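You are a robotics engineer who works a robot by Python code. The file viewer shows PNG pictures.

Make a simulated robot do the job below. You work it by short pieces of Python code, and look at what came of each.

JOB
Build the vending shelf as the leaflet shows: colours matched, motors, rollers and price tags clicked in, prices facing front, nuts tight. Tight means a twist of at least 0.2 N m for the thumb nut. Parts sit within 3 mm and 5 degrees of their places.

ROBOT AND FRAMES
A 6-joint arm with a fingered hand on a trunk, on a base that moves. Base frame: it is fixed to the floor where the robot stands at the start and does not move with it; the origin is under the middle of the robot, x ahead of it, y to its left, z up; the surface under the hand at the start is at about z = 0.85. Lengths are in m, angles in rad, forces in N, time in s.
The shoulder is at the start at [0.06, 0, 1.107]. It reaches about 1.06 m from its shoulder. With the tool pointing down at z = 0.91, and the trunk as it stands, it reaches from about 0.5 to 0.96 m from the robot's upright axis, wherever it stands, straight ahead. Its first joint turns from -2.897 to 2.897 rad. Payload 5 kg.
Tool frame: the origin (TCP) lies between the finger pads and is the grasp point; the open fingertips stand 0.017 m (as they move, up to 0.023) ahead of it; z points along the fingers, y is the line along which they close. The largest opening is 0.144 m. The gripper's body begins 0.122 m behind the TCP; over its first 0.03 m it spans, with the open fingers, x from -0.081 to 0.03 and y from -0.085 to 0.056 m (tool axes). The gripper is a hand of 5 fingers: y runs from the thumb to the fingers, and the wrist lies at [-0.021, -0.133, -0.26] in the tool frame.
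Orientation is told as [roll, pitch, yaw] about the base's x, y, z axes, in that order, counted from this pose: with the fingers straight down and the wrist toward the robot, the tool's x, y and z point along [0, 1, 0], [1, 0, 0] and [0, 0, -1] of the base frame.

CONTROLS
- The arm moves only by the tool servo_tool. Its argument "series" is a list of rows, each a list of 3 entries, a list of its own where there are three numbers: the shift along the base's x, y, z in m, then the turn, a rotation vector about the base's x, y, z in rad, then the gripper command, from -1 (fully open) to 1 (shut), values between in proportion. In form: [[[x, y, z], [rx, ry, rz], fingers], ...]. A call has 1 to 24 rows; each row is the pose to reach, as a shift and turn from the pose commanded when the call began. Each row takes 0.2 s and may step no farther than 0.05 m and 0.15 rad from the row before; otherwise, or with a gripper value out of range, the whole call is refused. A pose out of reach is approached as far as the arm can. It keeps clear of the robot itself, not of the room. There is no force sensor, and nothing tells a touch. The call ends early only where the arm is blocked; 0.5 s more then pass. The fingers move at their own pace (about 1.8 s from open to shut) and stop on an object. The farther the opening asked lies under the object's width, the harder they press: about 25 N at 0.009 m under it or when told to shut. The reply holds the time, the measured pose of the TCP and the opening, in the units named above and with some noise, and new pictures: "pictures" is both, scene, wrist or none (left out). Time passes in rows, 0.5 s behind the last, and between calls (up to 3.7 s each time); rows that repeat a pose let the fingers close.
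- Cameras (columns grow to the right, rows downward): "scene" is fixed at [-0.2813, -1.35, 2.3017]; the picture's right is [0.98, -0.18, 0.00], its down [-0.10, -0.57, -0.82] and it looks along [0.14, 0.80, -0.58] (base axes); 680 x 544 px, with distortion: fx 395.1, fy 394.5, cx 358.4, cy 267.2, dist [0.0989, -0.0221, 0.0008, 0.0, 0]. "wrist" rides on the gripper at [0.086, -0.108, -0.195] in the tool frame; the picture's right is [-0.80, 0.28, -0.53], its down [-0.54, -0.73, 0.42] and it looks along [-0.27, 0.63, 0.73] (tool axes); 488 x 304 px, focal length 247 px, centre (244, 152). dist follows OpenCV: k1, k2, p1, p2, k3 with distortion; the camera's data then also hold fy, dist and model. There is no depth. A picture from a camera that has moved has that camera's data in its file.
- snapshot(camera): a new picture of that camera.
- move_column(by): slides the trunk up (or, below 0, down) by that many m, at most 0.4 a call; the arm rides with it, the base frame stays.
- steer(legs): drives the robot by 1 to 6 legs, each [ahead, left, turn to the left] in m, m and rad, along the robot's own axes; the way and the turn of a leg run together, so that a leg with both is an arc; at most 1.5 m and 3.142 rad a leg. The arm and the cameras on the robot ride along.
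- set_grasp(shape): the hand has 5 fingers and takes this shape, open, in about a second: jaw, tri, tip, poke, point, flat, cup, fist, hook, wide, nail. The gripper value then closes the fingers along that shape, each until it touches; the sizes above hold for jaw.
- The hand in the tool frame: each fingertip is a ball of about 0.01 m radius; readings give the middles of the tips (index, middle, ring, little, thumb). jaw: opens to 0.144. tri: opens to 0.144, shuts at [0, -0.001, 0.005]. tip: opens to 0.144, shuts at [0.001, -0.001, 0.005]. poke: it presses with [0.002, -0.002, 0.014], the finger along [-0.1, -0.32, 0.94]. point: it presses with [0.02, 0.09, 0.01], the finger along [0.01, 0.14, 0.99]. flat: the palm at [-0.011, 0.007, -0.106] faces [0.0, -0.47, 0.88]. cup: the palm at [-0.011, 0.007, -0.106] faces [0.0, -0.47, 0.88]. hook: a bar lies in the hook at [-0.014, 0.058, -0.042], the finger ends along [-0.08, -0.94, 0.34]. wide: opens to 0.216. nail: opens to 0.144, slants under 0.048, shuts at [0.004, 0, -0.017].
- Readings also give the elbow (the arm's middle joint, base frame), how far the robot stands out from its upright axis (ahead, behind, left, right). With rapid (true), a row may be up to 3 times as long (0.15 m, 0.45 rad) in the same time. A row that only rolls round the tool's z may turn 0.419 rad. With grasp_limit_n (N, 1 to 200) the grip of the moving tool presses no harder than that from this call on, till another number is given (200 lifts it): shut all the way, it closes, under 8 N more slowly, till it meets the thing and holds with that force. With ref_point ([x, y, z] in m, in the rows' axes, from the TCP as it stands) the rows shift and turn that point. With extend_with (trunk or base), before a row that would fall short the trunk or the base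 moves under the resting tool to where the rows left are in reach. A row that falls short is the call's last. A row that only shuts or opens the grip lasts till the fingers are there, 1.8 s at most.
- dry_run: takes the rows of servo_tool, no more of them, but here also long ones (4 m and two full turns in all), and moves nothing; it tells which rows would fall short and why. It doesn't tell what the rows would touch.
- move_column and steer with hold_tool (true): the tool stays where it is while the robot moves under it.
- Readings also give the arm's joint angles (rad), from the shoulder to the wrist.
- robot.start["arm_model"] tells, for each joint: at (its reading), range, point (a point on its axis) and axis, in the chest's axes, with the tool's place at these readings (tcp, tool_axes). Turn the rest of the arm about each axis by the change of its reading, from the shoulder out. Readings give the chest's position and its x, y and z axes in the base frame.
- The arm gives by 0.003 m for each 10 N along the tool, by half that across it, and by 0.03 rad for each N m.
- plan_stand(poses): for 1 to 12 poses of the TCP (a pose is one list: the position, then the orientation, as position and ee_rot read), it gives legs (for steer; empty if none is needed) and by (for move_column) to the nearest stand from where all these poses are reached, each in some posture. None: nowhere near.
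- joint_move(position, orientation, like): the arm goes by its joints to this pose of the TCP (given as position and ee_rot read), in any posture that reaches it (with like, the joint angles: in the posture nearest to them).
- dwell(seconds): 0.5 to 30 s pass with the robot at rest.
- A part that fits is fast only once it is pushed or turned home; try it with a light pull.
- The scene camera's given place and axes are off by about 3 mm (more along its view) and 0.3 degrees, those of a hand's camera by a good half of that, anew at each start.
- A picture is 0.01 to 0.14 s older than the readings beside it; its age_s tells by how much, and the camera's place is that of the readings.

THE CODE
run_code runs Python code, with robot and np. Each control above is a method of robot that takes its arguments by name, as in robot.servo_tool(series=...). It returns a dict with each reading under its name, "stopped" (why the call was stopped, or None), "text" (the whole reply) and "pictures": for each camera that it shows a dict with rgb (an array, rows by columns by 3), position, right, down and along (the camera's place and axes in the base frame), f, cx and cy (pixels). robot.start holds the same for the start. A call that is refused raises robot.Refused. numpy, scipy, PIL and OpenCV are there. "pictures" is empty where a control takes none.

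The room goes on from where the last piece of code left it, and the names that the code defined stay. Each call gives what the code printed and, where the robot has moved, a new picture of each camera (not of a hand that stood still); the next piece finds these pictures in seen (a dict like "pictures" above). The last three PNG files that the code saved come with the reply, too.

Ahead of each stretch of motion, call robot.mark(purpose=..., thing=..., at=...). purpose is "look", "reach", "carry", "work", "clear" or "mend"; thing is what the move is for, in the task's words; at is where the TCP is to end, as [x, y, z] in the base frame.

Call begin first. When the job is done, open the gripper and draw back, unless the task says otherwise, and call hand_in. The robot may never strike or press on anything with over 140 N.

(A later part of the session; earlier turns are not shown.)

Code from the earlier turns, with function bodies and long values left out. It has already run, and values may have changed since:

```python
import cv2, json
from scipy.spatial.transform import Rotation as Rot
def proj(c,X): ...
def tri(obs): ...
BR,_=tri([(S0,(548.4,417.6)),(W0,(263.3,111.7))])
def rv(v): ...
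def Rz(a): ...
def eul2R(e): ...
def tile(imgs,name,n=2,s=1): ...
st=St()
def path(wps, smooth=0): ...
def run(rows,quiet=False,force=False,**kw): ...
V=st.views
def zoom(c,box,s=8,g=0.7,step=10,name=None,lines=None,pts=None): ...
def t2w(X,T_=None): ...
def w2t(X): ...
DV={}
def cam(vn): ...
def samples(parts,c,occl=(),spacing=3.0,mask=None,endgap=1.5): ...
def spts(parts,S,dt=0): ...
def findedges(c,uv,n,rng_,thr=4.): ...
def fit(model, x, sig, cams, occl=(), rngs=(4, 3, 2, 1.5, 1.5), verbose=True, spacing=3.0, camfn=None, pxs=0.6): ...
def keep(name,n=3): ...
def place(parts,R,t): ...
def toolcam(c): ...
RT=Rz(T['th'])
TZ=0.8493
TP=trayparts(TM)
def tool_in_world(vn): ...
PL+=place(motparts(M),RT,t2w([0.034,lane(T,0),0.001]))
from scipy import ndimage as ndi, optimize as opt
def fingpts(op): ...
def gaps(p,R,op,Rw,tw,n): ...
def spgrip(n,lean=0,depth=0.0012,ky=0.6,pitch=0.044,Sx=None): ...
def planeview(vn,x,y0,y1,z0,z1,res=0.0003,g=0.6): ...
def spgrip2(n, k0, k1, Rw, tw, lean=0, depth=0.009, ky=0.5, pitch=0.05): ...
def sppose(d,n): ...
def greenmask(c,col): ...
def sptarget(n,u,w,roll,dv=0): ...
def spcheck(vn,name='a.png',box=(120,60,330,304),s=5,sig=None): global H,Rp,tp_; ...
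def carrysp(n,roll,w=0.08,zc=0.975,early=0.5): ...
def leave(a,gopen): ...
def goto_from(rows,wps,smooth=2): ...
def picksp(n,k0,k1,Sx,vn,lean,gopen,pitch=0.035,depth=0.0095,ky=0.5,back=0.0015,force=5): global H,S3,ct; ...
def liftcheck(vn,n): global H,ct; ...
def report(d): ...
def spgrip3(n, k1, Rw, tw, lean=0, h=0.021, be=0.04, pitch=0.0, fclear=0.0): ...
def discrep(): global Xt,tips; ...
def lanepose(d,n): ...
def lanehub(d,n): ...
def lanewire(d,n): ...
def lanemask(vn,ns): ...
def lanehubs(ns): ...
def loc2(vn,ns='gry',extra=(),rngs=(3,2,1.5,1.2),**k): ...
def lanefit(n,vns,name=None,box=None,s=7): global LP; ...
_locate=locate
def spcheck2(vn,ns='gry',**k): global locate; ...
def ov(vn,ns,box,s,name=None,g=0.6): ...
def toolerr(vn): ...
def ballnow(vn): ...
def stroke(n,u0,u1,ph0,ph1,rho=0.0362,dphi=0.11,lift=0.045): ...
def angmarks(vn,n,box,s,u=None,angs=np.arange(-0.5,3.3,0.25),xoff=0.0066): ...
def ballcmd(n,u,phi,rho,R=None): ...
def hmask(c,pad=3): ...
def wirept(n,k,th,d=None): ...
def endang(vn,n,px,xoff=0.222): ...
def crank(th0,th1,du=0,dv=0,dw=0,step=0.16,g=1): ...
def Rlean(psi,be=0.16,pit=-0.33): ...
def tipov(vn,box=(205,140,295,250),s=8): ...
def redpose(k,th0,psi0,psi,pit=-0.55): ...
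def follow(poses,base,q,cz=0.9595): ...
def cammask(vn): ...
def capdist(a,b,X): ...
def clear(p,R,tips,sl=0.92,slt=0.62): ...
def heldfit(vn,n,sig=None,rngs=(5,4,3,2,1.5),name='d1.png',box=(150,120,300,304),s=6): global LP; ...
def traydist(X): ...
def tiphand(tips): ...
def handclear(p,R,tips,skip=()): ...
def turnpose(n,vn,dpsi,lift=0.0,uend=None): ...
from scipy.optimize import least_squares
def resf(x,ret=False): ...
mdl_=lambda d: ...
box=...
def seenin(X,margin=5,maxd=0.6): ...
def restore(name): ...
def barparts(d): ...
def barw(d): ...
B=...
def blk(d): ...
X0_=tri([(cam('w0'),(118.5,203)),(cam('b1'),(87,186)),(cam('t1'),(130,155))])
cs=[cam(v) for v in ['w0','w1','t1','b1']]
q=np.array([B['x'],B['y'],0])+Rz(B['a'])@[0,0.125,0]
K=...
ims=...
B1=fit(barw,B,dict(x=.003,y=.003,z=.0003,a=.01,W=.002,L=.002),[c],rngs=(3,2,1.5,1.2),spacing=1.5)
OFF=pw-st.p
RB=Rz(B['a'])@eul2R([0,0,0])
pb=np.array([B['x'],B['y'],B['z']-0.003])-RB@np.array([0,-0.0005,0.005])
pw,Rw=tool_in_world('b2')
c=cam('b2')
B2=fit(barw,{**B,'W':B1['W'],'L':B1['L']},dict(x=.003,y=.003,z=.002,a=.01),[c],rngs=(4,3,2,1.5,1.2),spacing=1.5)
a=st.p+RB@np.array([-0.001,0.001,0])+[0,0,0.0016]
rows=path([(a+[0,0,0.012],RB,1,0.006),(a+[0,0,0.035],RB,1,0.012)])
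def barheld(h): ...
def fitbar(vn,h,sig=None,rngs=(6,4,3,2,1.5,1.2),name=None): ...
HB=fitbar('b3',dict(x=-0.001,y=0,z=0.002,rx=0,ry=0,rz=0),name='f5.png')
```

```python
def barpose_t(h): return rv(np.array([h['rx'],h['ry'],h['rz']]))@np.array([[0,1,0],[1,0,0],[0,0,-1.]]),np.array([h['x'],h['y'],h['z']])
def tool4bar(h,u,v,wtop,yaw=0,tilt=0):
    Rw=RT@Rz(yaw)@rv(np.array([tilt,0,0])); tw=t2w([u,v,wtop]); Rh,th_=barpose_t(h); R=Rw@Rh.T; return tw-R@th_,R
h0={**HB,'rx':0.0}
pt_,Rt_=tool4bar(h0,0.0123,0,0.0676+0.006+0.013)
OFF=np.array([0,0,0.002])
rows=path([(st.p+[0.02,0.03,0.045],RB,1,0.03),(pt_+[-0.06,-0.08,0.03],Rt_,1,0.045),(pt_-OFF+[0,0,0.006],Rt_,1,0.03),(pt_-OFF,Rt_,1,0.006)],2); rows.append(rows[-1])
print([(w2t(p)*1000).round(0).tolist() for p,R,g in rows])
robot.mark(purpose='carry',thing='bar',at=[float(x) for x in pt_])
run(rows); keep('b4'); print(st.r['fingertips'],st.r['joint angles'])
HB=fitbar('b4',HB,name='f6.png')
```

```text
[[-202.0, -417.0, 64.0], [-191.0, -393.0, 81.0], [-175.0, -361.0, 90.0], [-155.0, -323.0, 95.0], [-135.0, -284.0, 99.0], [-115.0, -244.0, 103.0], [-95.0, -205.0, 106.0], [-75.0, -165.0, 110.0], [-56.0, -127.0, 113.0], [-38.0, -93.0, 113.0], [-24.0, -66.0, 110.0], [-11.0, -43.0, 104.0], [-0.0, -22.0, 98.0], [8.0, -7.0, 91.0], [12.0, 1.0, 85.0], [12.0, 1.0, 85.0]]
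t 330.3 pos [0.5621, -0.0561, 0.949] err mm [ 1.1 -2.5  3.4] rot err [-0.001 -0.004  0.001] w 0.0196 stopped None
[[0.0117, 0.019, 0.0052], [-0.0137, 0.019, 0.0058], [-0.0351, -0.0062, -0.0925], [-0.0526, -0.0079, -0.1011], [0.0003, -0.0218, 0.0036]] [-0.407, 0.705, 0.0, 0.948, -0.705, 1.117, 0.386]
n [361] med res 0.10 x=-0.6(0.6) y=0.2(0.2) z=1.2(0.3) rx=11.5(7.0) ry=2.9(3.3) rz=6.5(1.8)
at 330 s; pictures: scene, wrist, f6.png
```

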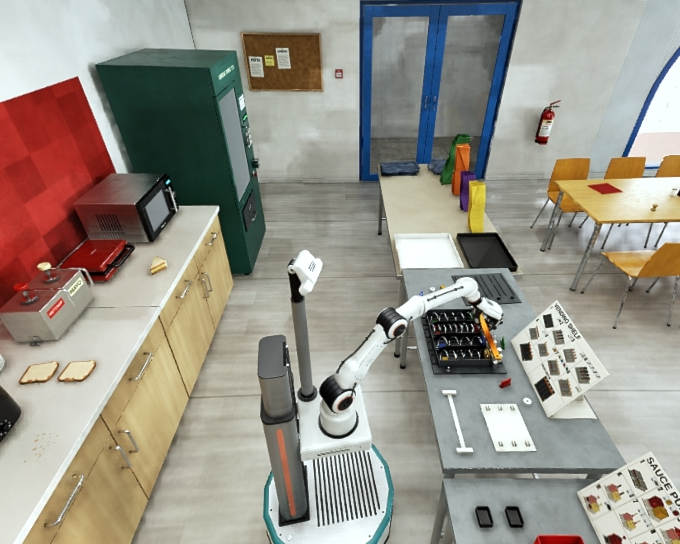

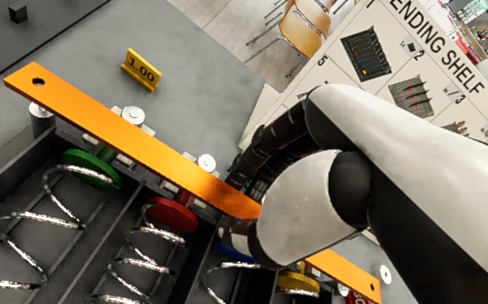

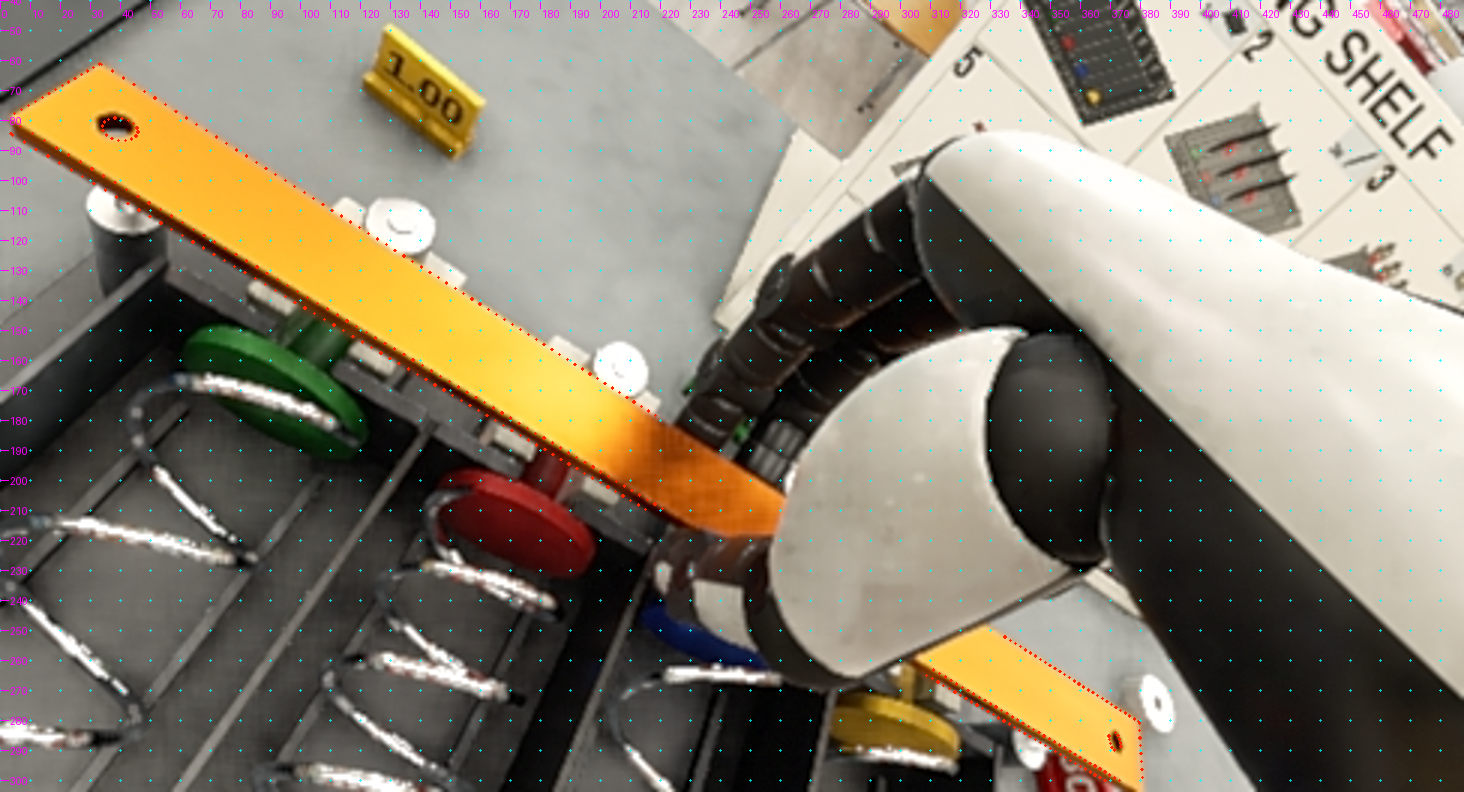

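```python
SL=t2w([0.0123,0.1881,0.0676]); SRr=t2w([0.0123,-0.1881,0.0676])
vl=sorted(seenin(SL,8,0.4),key=lambda t:t[1]); vr=sorted(seenin(SRr,8,0.45),key=lambda t:t[1]); print(vl[:24]); print(vr[:24])
def zs(vn,q,r=22,s=9,g=0.9,pts=None): 
    return zoom(V[vn] if pts is None else cam(vn),(int(q[0])-r,int(q[1])-r,int(q[0])+r,int(q[1])+r),s,g,pts=pts)
sel=[t for t in vl if 22<t[2][0]<466 and 22<t[2][1]<282 and t[0]!='b4'][:5]; ser=[t for t in vr if 22<t[2][0]<466 and 22<t[2][1]<282 and t[0]!='b4'][:5]
tile([zs(t[0],t[2],g=1.5) for t in sel+ser],'f7.png',5); print([t[0] for t in sel+ser])
tile([zoom(V['b4'],(0,55,70,145),10,0.9),zoom(V['b4'],(325,255,395,304),14,0.9)],'f8.png',2)
```

```text
[('m3p2', 0.19, [39, 219]), ('m3p1', 0.2, [41, 221]), ('m3p3', 0.2, [39, 218]), ('m3p0', 0.21, [41, 223]), ('m4p5', 0.23, [251, 290]), ('m4p2', 0.24, [244, 290]), ('m4p4', 0.24, [247, 291]), ('m4p6', 0.24, [250, 290]), ('m4p7', 0.24, [246, 291]), ('m4p8', 0.24, [246, 290]), ('m4p9', 0.24, [254, 292]), ('m4p10', 0.24, [250, 291]), ('k3', 0.24, [133, 114]), ('k4', 0.24, [113, 110]), ('m4p0', 0.25, [239, 289]), ('m4p1', 0.25, [241, 289]), ('m4p3', 0.25, [243, 291]), ('k1', 0.25, [202, 164]), ('k2', 0.25, [119, 132]), ('b4', 0.26, [40, 96]), ('s3p1', 0.27, [140, 70]), ('s3p2', 0.27, [142, 69]), ('s4g3', 0.28, [132, 187]), ('k0', 0.28, [179, 181])]
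[('m1p7', 0.21, [211, 278]), ('m1p8', 0.21, [214, 278]), ('m1p9', 0.21, [213, 278]), ('m1p0', 0.22, [203, 280]), ('m1p1', 0.22, [205, 278]), ('m1p2', 0.22, [207, 278]), ('m1p3', 0.22, [204, 279]), ('m1p4', 0.22, [208, 280]), ('m1p5', 0.22, [208, 280]), ('m1p6', 0.22, [210, 279]), ('b4', 0.36, [356, 288]), ('k4', 0.4, [392, 285]), ('m3p0', 0.41, [381, 257]), ('s3p0', 0.42, [368, 252]), ('s3p3', 0.42, [371, 256]), ('k2', 0.42, [387, 294]), ('b0', 0.45, [254, 121]), ('m4p0', 0.48, [312, 65]), ('m4p2', 0.48, [312, 67]), ('m4p4', 0.48, [313, 67]), ('m4p5', 0.48, [316, 64]), ('m4p6', 0.48, [315, 65]), ('m4p7', 0.48, [313, 66]), ('m4p8', 0.48, [313, 66])]
['m3p2', 'm3p1', 'm3p3', 'm3p0', 'k3', 'm1p7', 'm1p8', 'm1p9', 'm1p0', 'm1p1']
at 330 s; pictures: f7.png, f8.png
```

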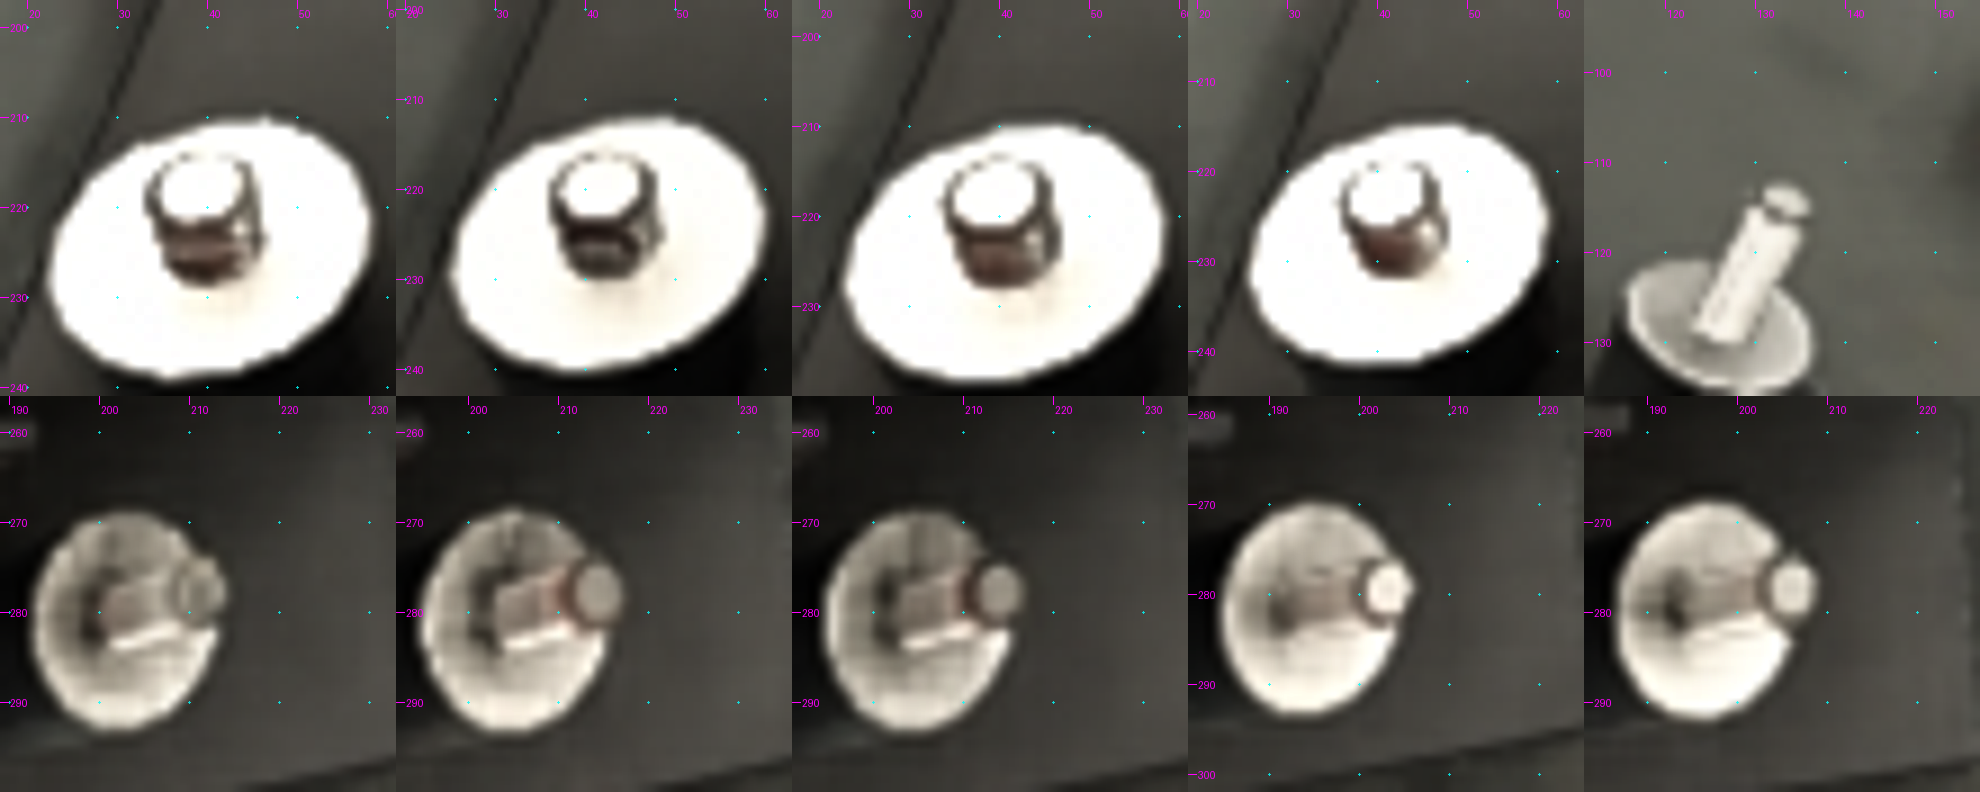

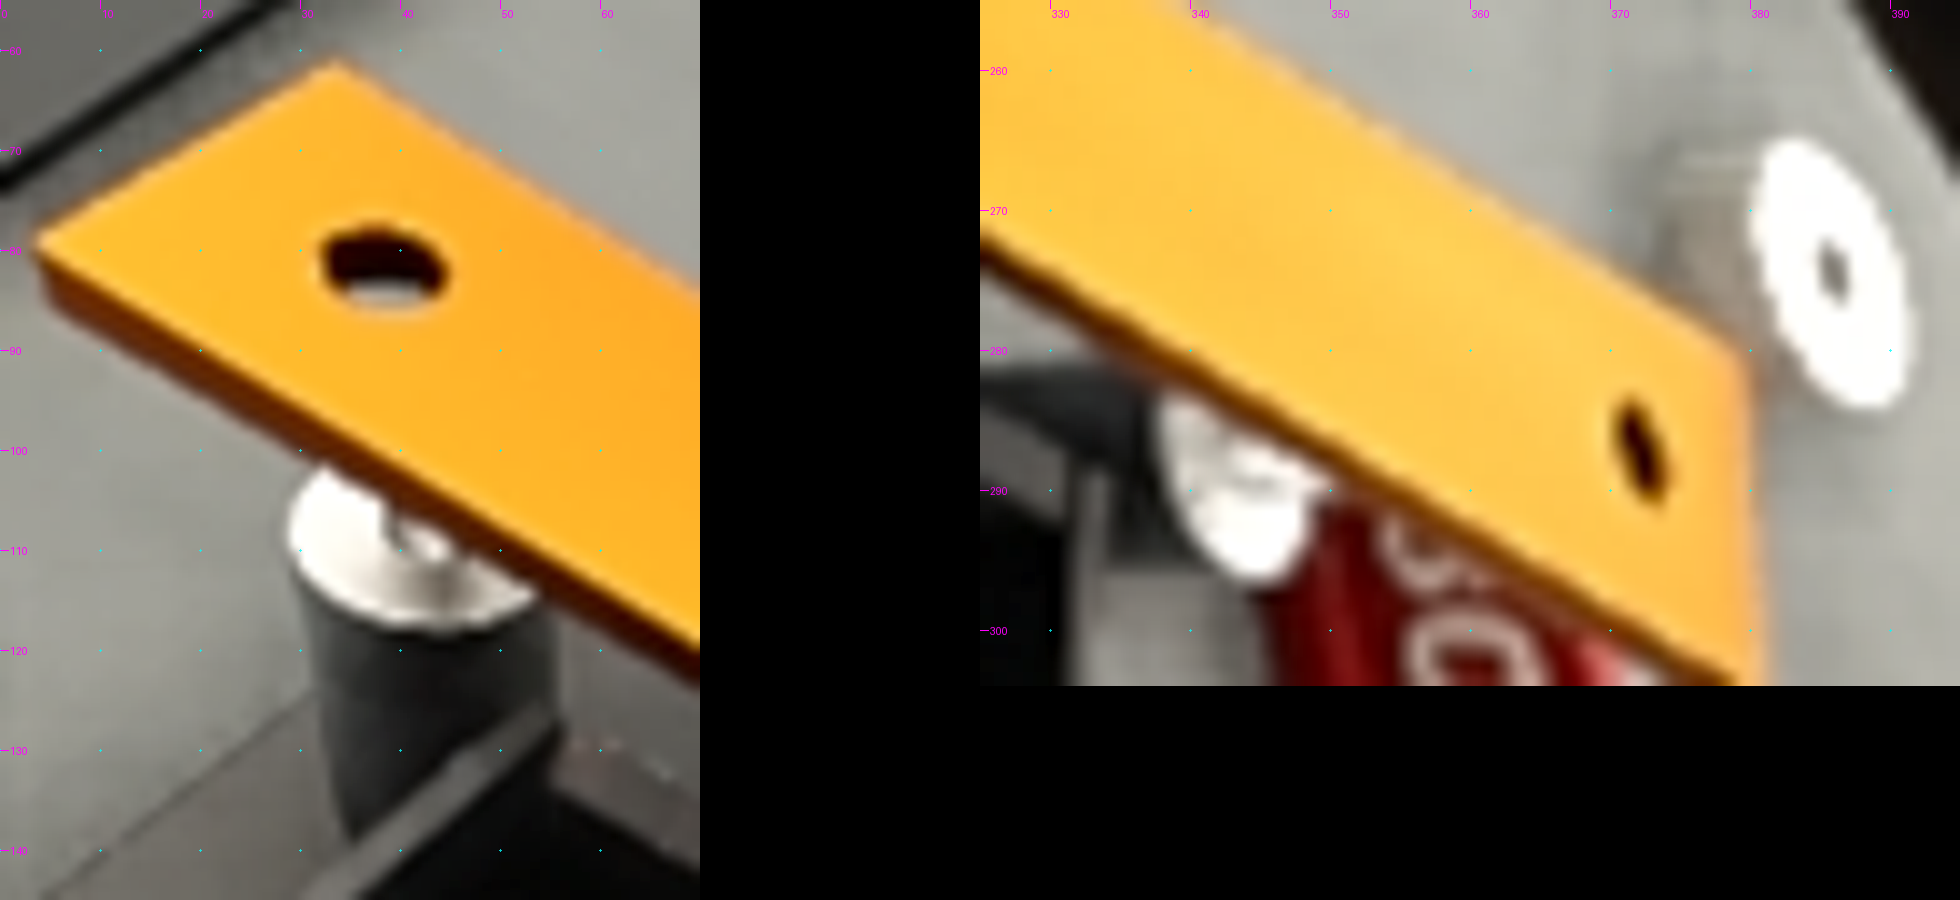

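```python
def barmask(vn,h,pad=3):
    ct=toolcam(V[vn]); m=lanemask(vn,'grby').copy(); uv=proj(ct,barheld(h)[0].v); mm=np.zeros_like(m); cv2.fillConvexPoly(mm,cv2.convexHull(np.round(uv).astype(np.int32)),1)
    return m|cv2.dilate(mm,np.ones((2*pad+1,2*pad+1),np.uint8))
def barstate(vn,name=None,refit=True):
    global HB,BR,Bt
    if refit: HB=fitbar(vn,HB,dict(x=.001,y=.001,z=.001,rx=.01,ry=.02,rz=.02),rngs=(5,3,2,1.5,1.2))
    DV[vn]=_locate(vn,parts=TP+PL,mask=barmask(vn,HB),occl=lanehubs('grby'),sp=0.0015,sr=0.002)
    pw,Rw=tool_in_world(vn); Rh,th_=barpose_t(HB); BR,Bt=Rw@Rh,Rw@th_+pw
    for s in (1,-1): print('hole bottom',(w2t(Bt+BR@[0,s*B['hs'],-B['t']])*1000).round(1),'stud',[12.3,s*188.1,67.6])
    print('bar rot',Rot.from_matrix(RT.T@BR).as_rotvec().round(4))
    if name:
        c=cam(vn); Pb=place(barparts(B),BR,Bt); a=np.linspace(0,2*np.pi,24)
        X=[spts(Pb,samples(Pb,c,(),1.5,None,0.3)),spts(TP+PL,samples(TP+PL,c,Pb[:1],1.5,hmask(c,0),0.3))]
        for s in (1,-1): X.append(np.array([t2w([0.0123+0.0024*np.cos(t),s*0.1881+0.0024*np.sin(t),0.0676]) for t in a]))
        X=np.concatenate(X); bl=(0,55,70,135); br=(325,255,395,304)
        tile([zoom(c,bl,10,0.9),zoom(c,br,12,0.9),zoom(c,bl,10,0.9,pts=X),zoom(c,br,12,0.9,pts=X)],name,2)
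barstate('b4','f9.png')
```

```text
n [361] med res 0.10 x=-0.5(0.5) y=0.2(0.1) z=1.2(0.3) rx=11.0(5.7) ry=2.5(2.8) rz=6.8(1.5)
n [1179] med res 0.29 a=0.2(0.4) b=0.9(0.2) c=-0.7(0.1) d=-3.4(0.6) e=1.0(1.6) f=0.1(0.4)
hole bottom [ 12.4 187.5  78.3] stud [12.3, 188.1, 67.6]
hole bottom [  13.6 -188.8   81.1] stud [12.3, -188.1, 67.6]
bar rot [-0.0075  0.0089  0.0031]
at 330 s; pictures: f9.png
```

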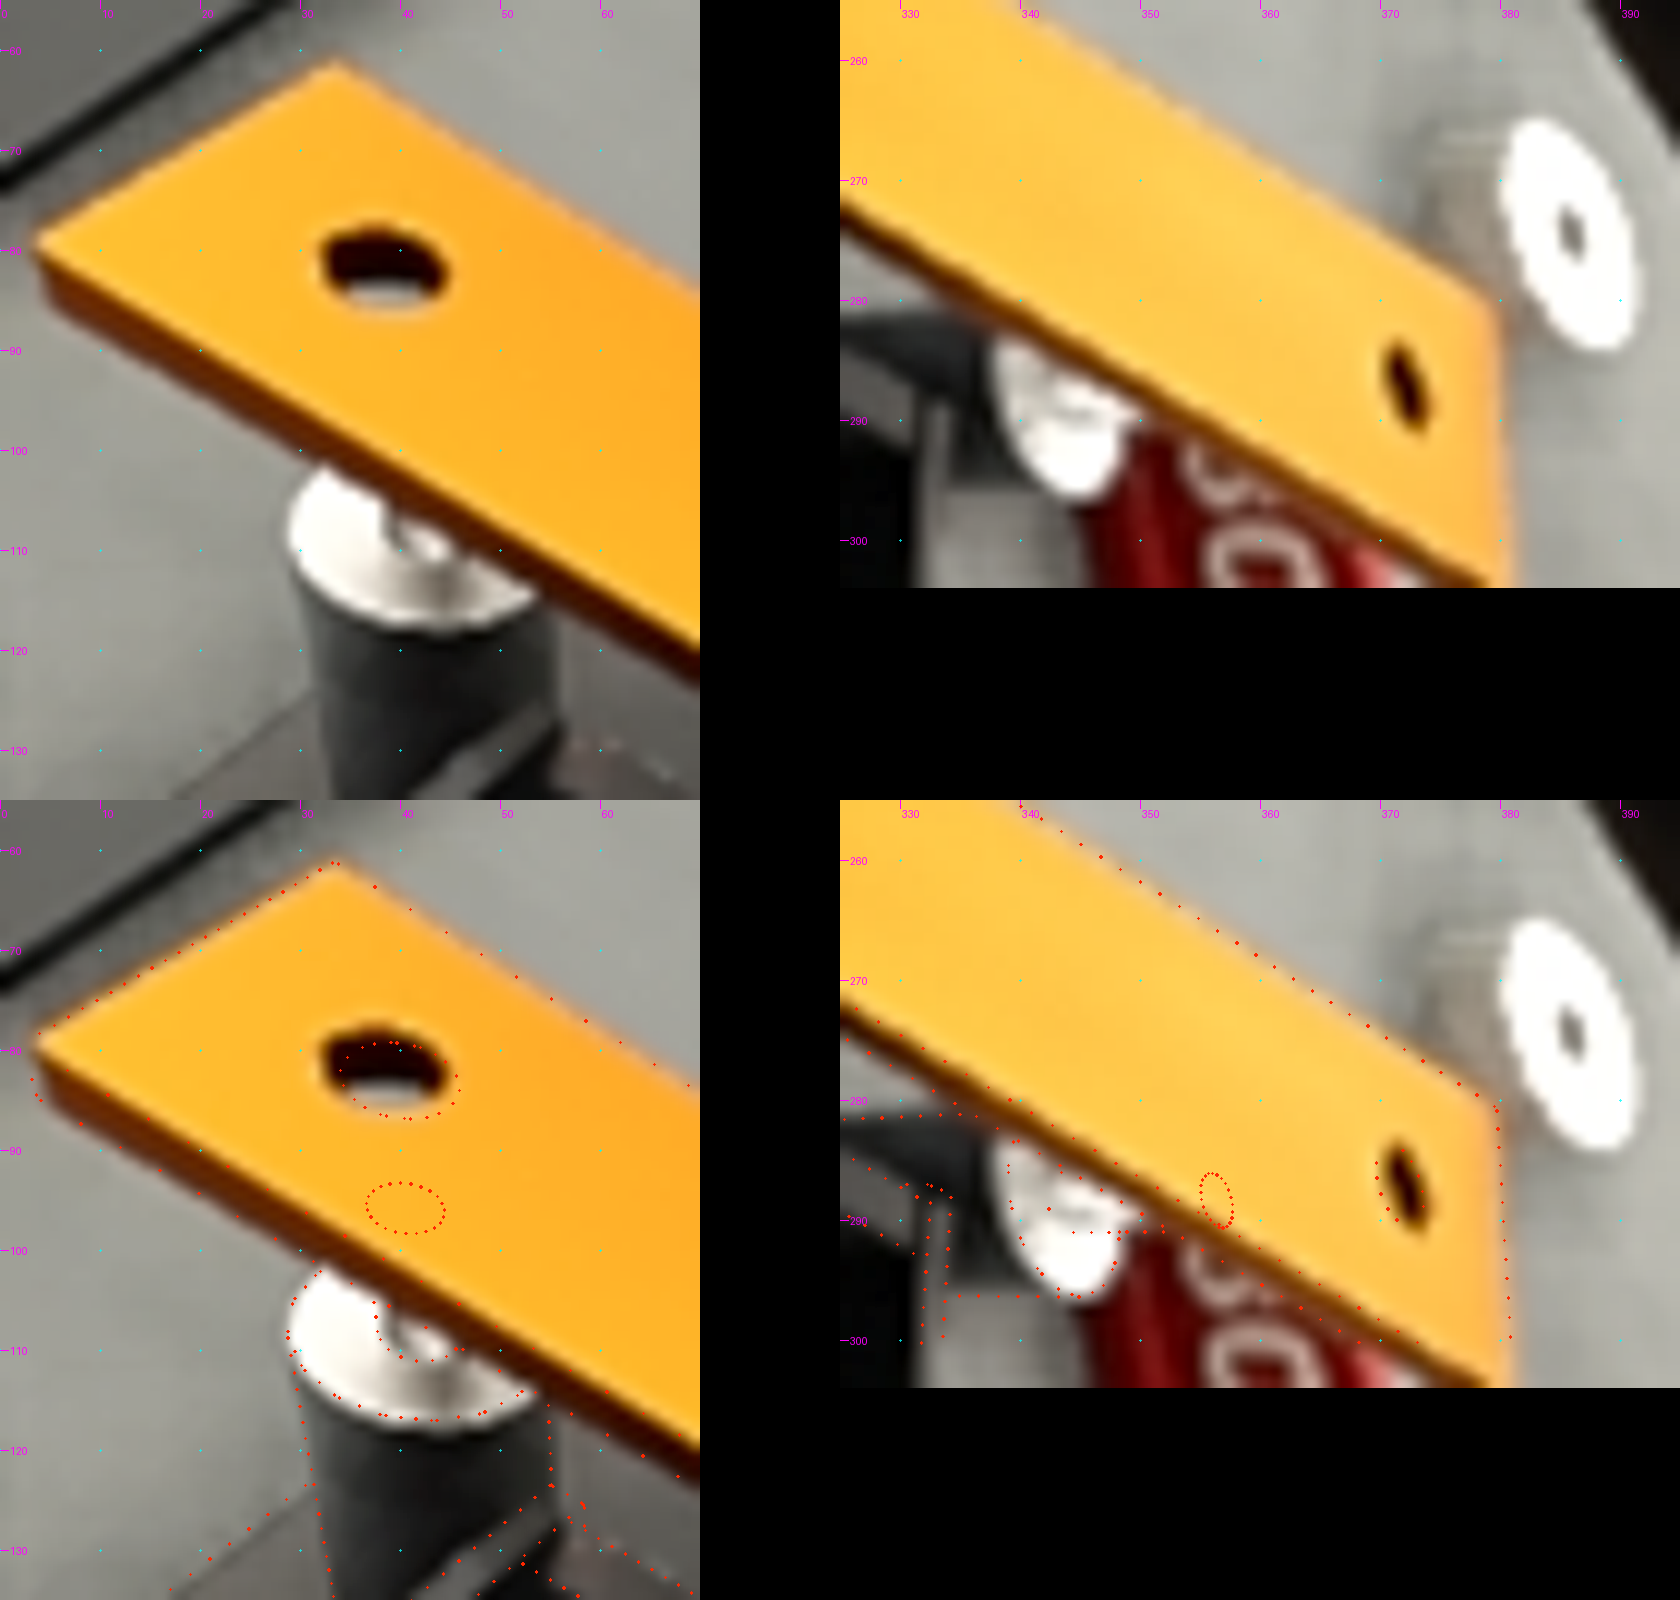

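```python
def holec(vn,q,r=9):
    im=V[vn]['rgb'].astype(float); x0,y0=int(q[0])-r,int(q[1])-r; sub=im[y0:y0+2*r+1,x0:x0+2*r+1]
    o=(sub[...,0]-sub[...,2]); ring=np.r_[o[0],o[-1],o[:,0],o[:,-1]]; ref=np.median(ring); w=np.clip((0.8*ref-o)/(0.6*ref),0,1)
    lab,n=ndi.label(w>0.05); k=lab[r,r] if lab[r,r] else lab.flat[np.argmax(w)]; w=w*(lab==k)
    yy,xx=np.mgrid[:w.shape[0],:w.shape[1]]; return np.array([x0+0.5+(w*xx).sum()/w.sum(),y0+0.5+(w*yy).sum()/w.sum()]),w.sum()
for vn in ('b2','b3','b4'): print(vn,holec(vn,(38,82)),holec(vn,(372,287),6))
B['hs']=0.1881
def barheld2(h):
    P=[box(-h['W']/2,h['W']/2,-h['Lr'],h['Ll'],-h['t'],0)]
    return place(P,*barpose_t(h))
def fitbar2(vn,h,sig,holes=None):
    ct=toolcam(V[vn]); m=hmask(V[vn],4); keys=list(sig); xp=np.array([h[k] for k in keys]); sg=np.array([sig[k] for k in keys]); xv=xp.copy()
    D=lambda v:{**h,**dict(zip(keys,v))}
    hp=lambda d:proj(ct,np.array([barpose_t(d)[1]+barpose_t(d)[0]@[0,s*B['hs'],0] for s in (1,-1)]))
    for rg in (4,3,2,1.5,1.2):
        parts=barheld2(D(xv)); S_=samples(parts,ct,(),1.5,m); uv=proj(ct,spts(parts,S_)); t=proj(ct,spts(parts,S_,1e-3))-uv; t/=np.linalg.norm(t,axis=1)[:,None]; n=np.stack([-t[:,1],t[:,0]],1)
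        off,w0=findedges(ct,uv,n,rg); tg=uv+n*off[:,None]
        q=hp(D(xv)); hq=np.array([holec(vn,q[0])[0],holec(vn,q[1],6)[0]]) if holes is None else np.array(holes,float)
        def resid(v):
            r=((proj(ct,spts(barheld2(D(v)),S_))-tg)*n).sum(1); return np.r_[r*np.sqrt(w0)/1.0,np.nan_to_num((hp(D(v))-hq).ravel())/0.12,(v-xp)/sg]
        s=least_squares(resid,xv,x_scale=sg,loss='soft_l1'); xv=s.x
    sd=np.sqrt(np.diag(np.linalg.inv(s.jac.T@s.jac)))
    print('holes res',(hp(D(xv))-hq).round(2).tolist(),' '.join('%s=%.1f(%.1f)'%(k,v*1000,e*1000) for k,v,e in zip(keys,xv,sd))); return D(xv)
HB2={**HB,'W':0.0263,'Ll':0.2025,'Lr':0.2025,'t':0.006}
for vn in ('b2','b3','b4'):
    h=fitbar2(vn,HB2,dict(x=.003,y=.003,z=.003,rx=.01,ry=.03,rz=.03,W=0.0005,Ll=.002,Lr=.002,t=0.0005))
    if vn=='b2':
        pw,Rw=tool_in_world(vn); print('world rot on blocks',Rot.from_matrix(RT.T@Rw@barpose_t(h)[0]).as_rotvec().round(4),(Rw@barpose_t(h)[1]+pw).round(4))
HB2=h
```

```text
b2 (array([38.0115, 82.8316]), np.float64(69.43505477308295)) (array([374.0498, 285.6783]), np.float64(6.883597883597886))
b3 (array([39.2429, 81.257 ]), np.float64(72.40310077519379)) (array([372.2133, 288.1296]), np.float64(9.453125000000005))
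b4 (array([38.3572, 82.1115]), np.float64(72.11467889908258)) (array([372.1281, 287.2616]), np.float64(7.566760037348274))
holes res [[0.03, -0.04], [-0.02, 0.04]] x=0.4(0.9) y=0.3(0.3) z=-0.8(0.6) rx=9.8(9.2) ry=-6.4(6.4) rz=1.8(3.5) W=26.4(0.2) Ll=202.4(0.3) Lr=202.8(0.6) t=0.1(0.2)
world rot on blocks [-0.006   0.0102 -0.0046] [ 0.276  -0.4496  0.8684]
holes res [[0.03, -0.05], [-0.08, 0.2]] x=0.8(0.9) y=-0.3(0.3) z=0.3(0.5) rx=11.7(9.0) ry=-0.8(6.3) rz=14.0(3.4) W=26.3(0.2) Ll=202.4(0.2) Lr=202.4(0.6) t=6.2(0.3)
holes res [[0.02, -0.03], [-0.02, 0.04]] x=0.5(0.9) y=-0.3(0.3) z=0.2(0.5) rx=9.8(9.0) ry=0.5(6.2) rz=7.6(3.4) W=26.2(0.2) Ll=202.4(0.2) Lr=202.5(0.6) t=6.0(0.3)
at 330 s; pictures: none, as the robot has not moved
```

```python
HB2.update(W=0.0263,Ll=0.2024,Lr=0.2025,t=0.006); B.update(L=0.4049)
SG=dict(x=.003,y=.003,z=.003,rx=.005,ry=.03,rz=.03)
h=fitbar2('b2',{**HB2,'z':0.0,'y':0.0008,'x':-0.001,'rz':0.003,'rx':0.002},SG); pw,Rw=tool_in_world('b2'); print('world rot on blocks',Rot.from_matrix(RT.T@Rw@barpose_t(h)[0]).as_rotvec().round(4),(Rw@barpose_t(h)[1]+pw).round(4))
ct=toolcam(V['b4']); Rh,th_=barpose_t(HB2); a=np.linspace(0,2*np.pi,60,endpoint=False); uv=proj(ct,np.array([th_+Rh@[0.0035*np.cos(t),B['hs']+0.0035*np.sin(t),0] for t in a])); print('area r=3.5',cv2.contourArea(uv.astype(np.float32)))
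def barstate(vn,name=None,holes=None):
    global HB,HB2,BR,Bt
    HB2=fitbar2(vn,HB2,dict(x=.0007,y=.001,z=.001,rx=.005,ry=.02,rz=.02),holes); HB=HB2
    DV[vn]=_locate(vn,parts=TP+PL,mask=barmask(vn,HB),occl=lanehubs('grby'),sp=0.0015,sr=0.002)
    pw,Rw=tool_in_world(vn); Rh,th_=barpose_t(HB); BR,Bt=Rw@Rh,Rw@th_+pw
    for s in (1,-1): print('hole bottom',(w2t(Bt+BR@[0,s*B['hs'],-B['t']])*1000).round(1),'stud',[12.3,s*188.1,67.6])
    print('bar rot',Rot.from_matrix(RT.T@BR).as_rotvec().round(4))
    if name:
        c=cam(vn); Pb=place(barparts(B),BR,Bt); a=np.linspace(0,2*np.pi,24)
        X=[spts(Pb,samples(Pb,c,(),1.5,None,0.3)),spts(TP+PL,samples(TP+PL,c,Pb[:1],1.5,hmask(c,0),0.3))]
        for s in (1,-1): X.append(np.array([t2w([0.0123+0.0024*np.cos(t),s*0.1881+0.0024*np.sin(t),0.0676]) for t in a]))
        X=np.concatenate(X); bl=(0,55,70,125); br=(330,260,395,304)
        tile([zoom(c,bl,12,0.9),zoom(c,br,14,0.9),zoom(c,bl,12,0.9,pts=X),zoom(c,br,14,0.9,pts=X)],name,2)
barstate('b4')
```

```text
holes res [[0.01, 0.05], [0.01, 0.04]] x=-0.1(0.5) y=0.1(0.2) z=-1.1(0.3) rx=2.7(4.6) ry=-3.4(3.5) rz=-0.2(1.9)
world rot on blocks [-0.0029  0.003  -0.0026] [ 0.2758 -0.4501  0.8687]
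area r=3.5 73.00129149644636
holes res [[0.02, -0.04], [-0.02, 0.01]] x=0.8(0.4) y=-0.2(0.1) z=0.4(0.2) rx=11.1(4.6) ry=-1.1(2.8) rz=8.5(1.6)
n [1172] med res 0.29 a=0.2(0.4) b=0.9(0.2) c=-0.7(0.1) d=-3.4(0.6) e=0.9(1.6) f=0.1(0.4)
hole bottom [ 12.3 188.7  78.5] stud [12.3, 188.1, 67.6]
hole bottom [  12.9 -187.5   82.6] stud [12.3, -188.1, 67.6]
bar rot [-0.011   0.0088  0.0015]
at 330 s; pictures: none, as the robot has not moved
```

```python
def barmove(du=0,dv=0,dw=0,yaw=0,tilt=0,piv=0.0):
    # move the held bar; rotations about the point at 'piv' along the bar (tray v)
    P0=Bt+BR@[0,piv,-0.003]; D=RT@Rz(yaw)@rv(np.array([tilt,0,0]))@RT.T
    return P0+D@(st.p-P0)+RT@np.array([du,dv,dw]),D@st.R
pc,Rc=barmove(-0.0002,-0.0003,-0.0090,-0.0025,-0.003)
rows=path([(pc,Rc,1,0.005)]); rows.append(rows[-1]); run(rows); keep('b5'); barstate('b5','g1.png')
```

```text
t 331.0 pos [0.5616, -0.0553, 0.9391] err mm [ 0.8 -1.5  2.5] rot err [-0.    -0.004  0.003] w 0.0196 stopped None
holes res [[0.03, 0.0], [-0.04, 0.06]] x=0.8(0.4) y=-0.2(0.1) z=0.4(0.2) rx=11.1(4.5) ry=-0.9(2.7) rz=8.6(1.5)
n [1085] med res 0.28 a=0.5(0.4) b=0.5(0.2) c=-1.0(0.1) d=-3.6(0.6) e=0.6(1.6) f=-1.1(0.5)
hole bottom [ 11.2 189.4  69.1] stud [12.3, 188.1, 67.6]
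hole bottom [  12.1 -186.8   73.6] stud [12.3, -188.1, 67.6]
bar rot [-0.0119  0.0085  0.0023]
at 331 s; pictures: scene, wrist, g1.png
```

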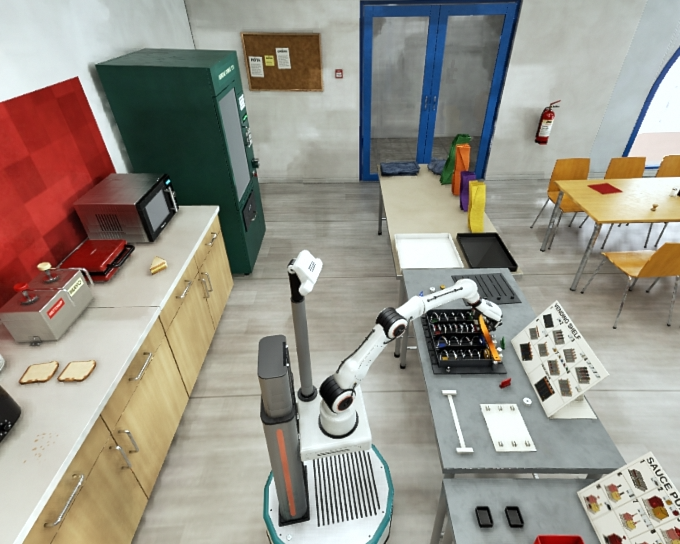

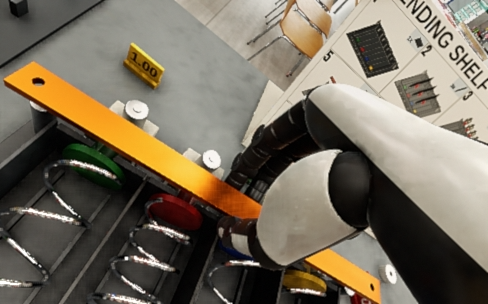

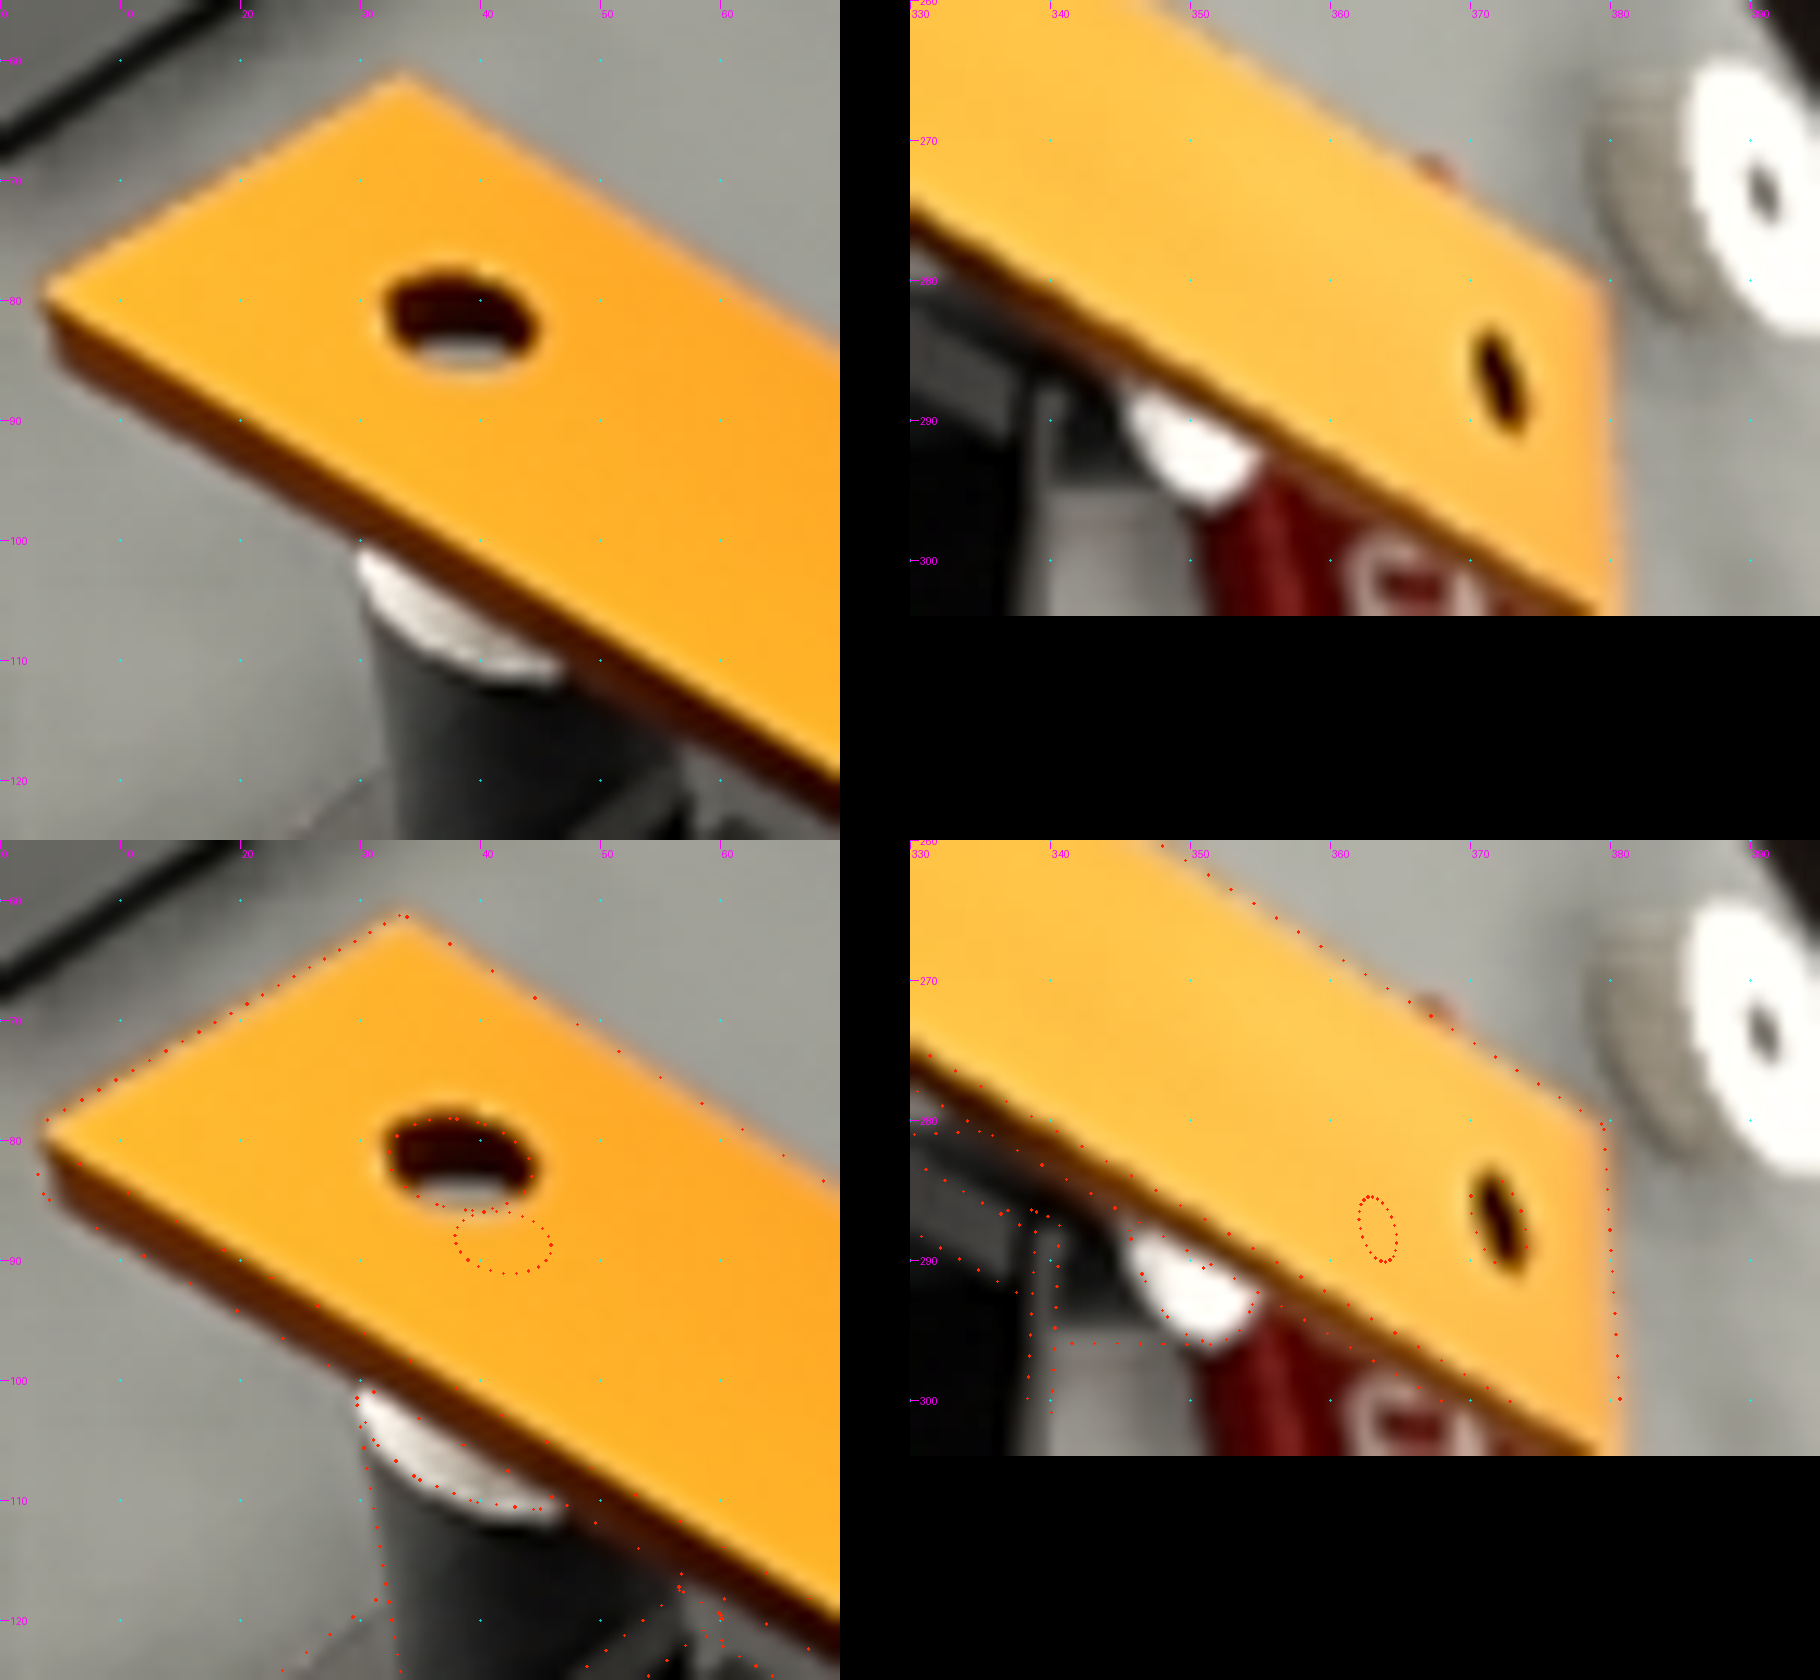

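```python
pc,Rc=barmove(0.0007,-0.0013,-0.0008,-0.003,0)
rows=[(pc,Rc,1),(pc,Rc,1)]; run(rows); keep('b6'); barstate('b6','g2.png')
```

```text
t 331.6 pos [0.5625, -0.0573, 0.9388] err mm [ 1.2 -2.1  3. ] rot err [ 0.001 -0.003 -0.002] w 0.0196 stopped None
holes res [[0.07, -0.05], [-0.04, 0.04]] x=1.0(0.4) y=-0.1(0.1) z=0.5(0.2) rx=10.9(4.5) ry=-2.5(2.8) rz=9.5(1.6)
n [1108] med res 0.26 a=0.6(0.4) b=-0.1(0.2) c=-1.8(0.1) d=-2.4(0.6) e=0.8(1.6) f=0.6(0.5)
hole bottom [ 14.1 188.6  67.6] stud [12.3, 188.1, 67.6]
hole bottom [  11.2 -187.6   73. ] stud [12.3, -188.1, 67.6]
bar rot [-0.0143  0.0096 -0.0078]
at 332 s; pictures: scene, wrist, g2.png
```

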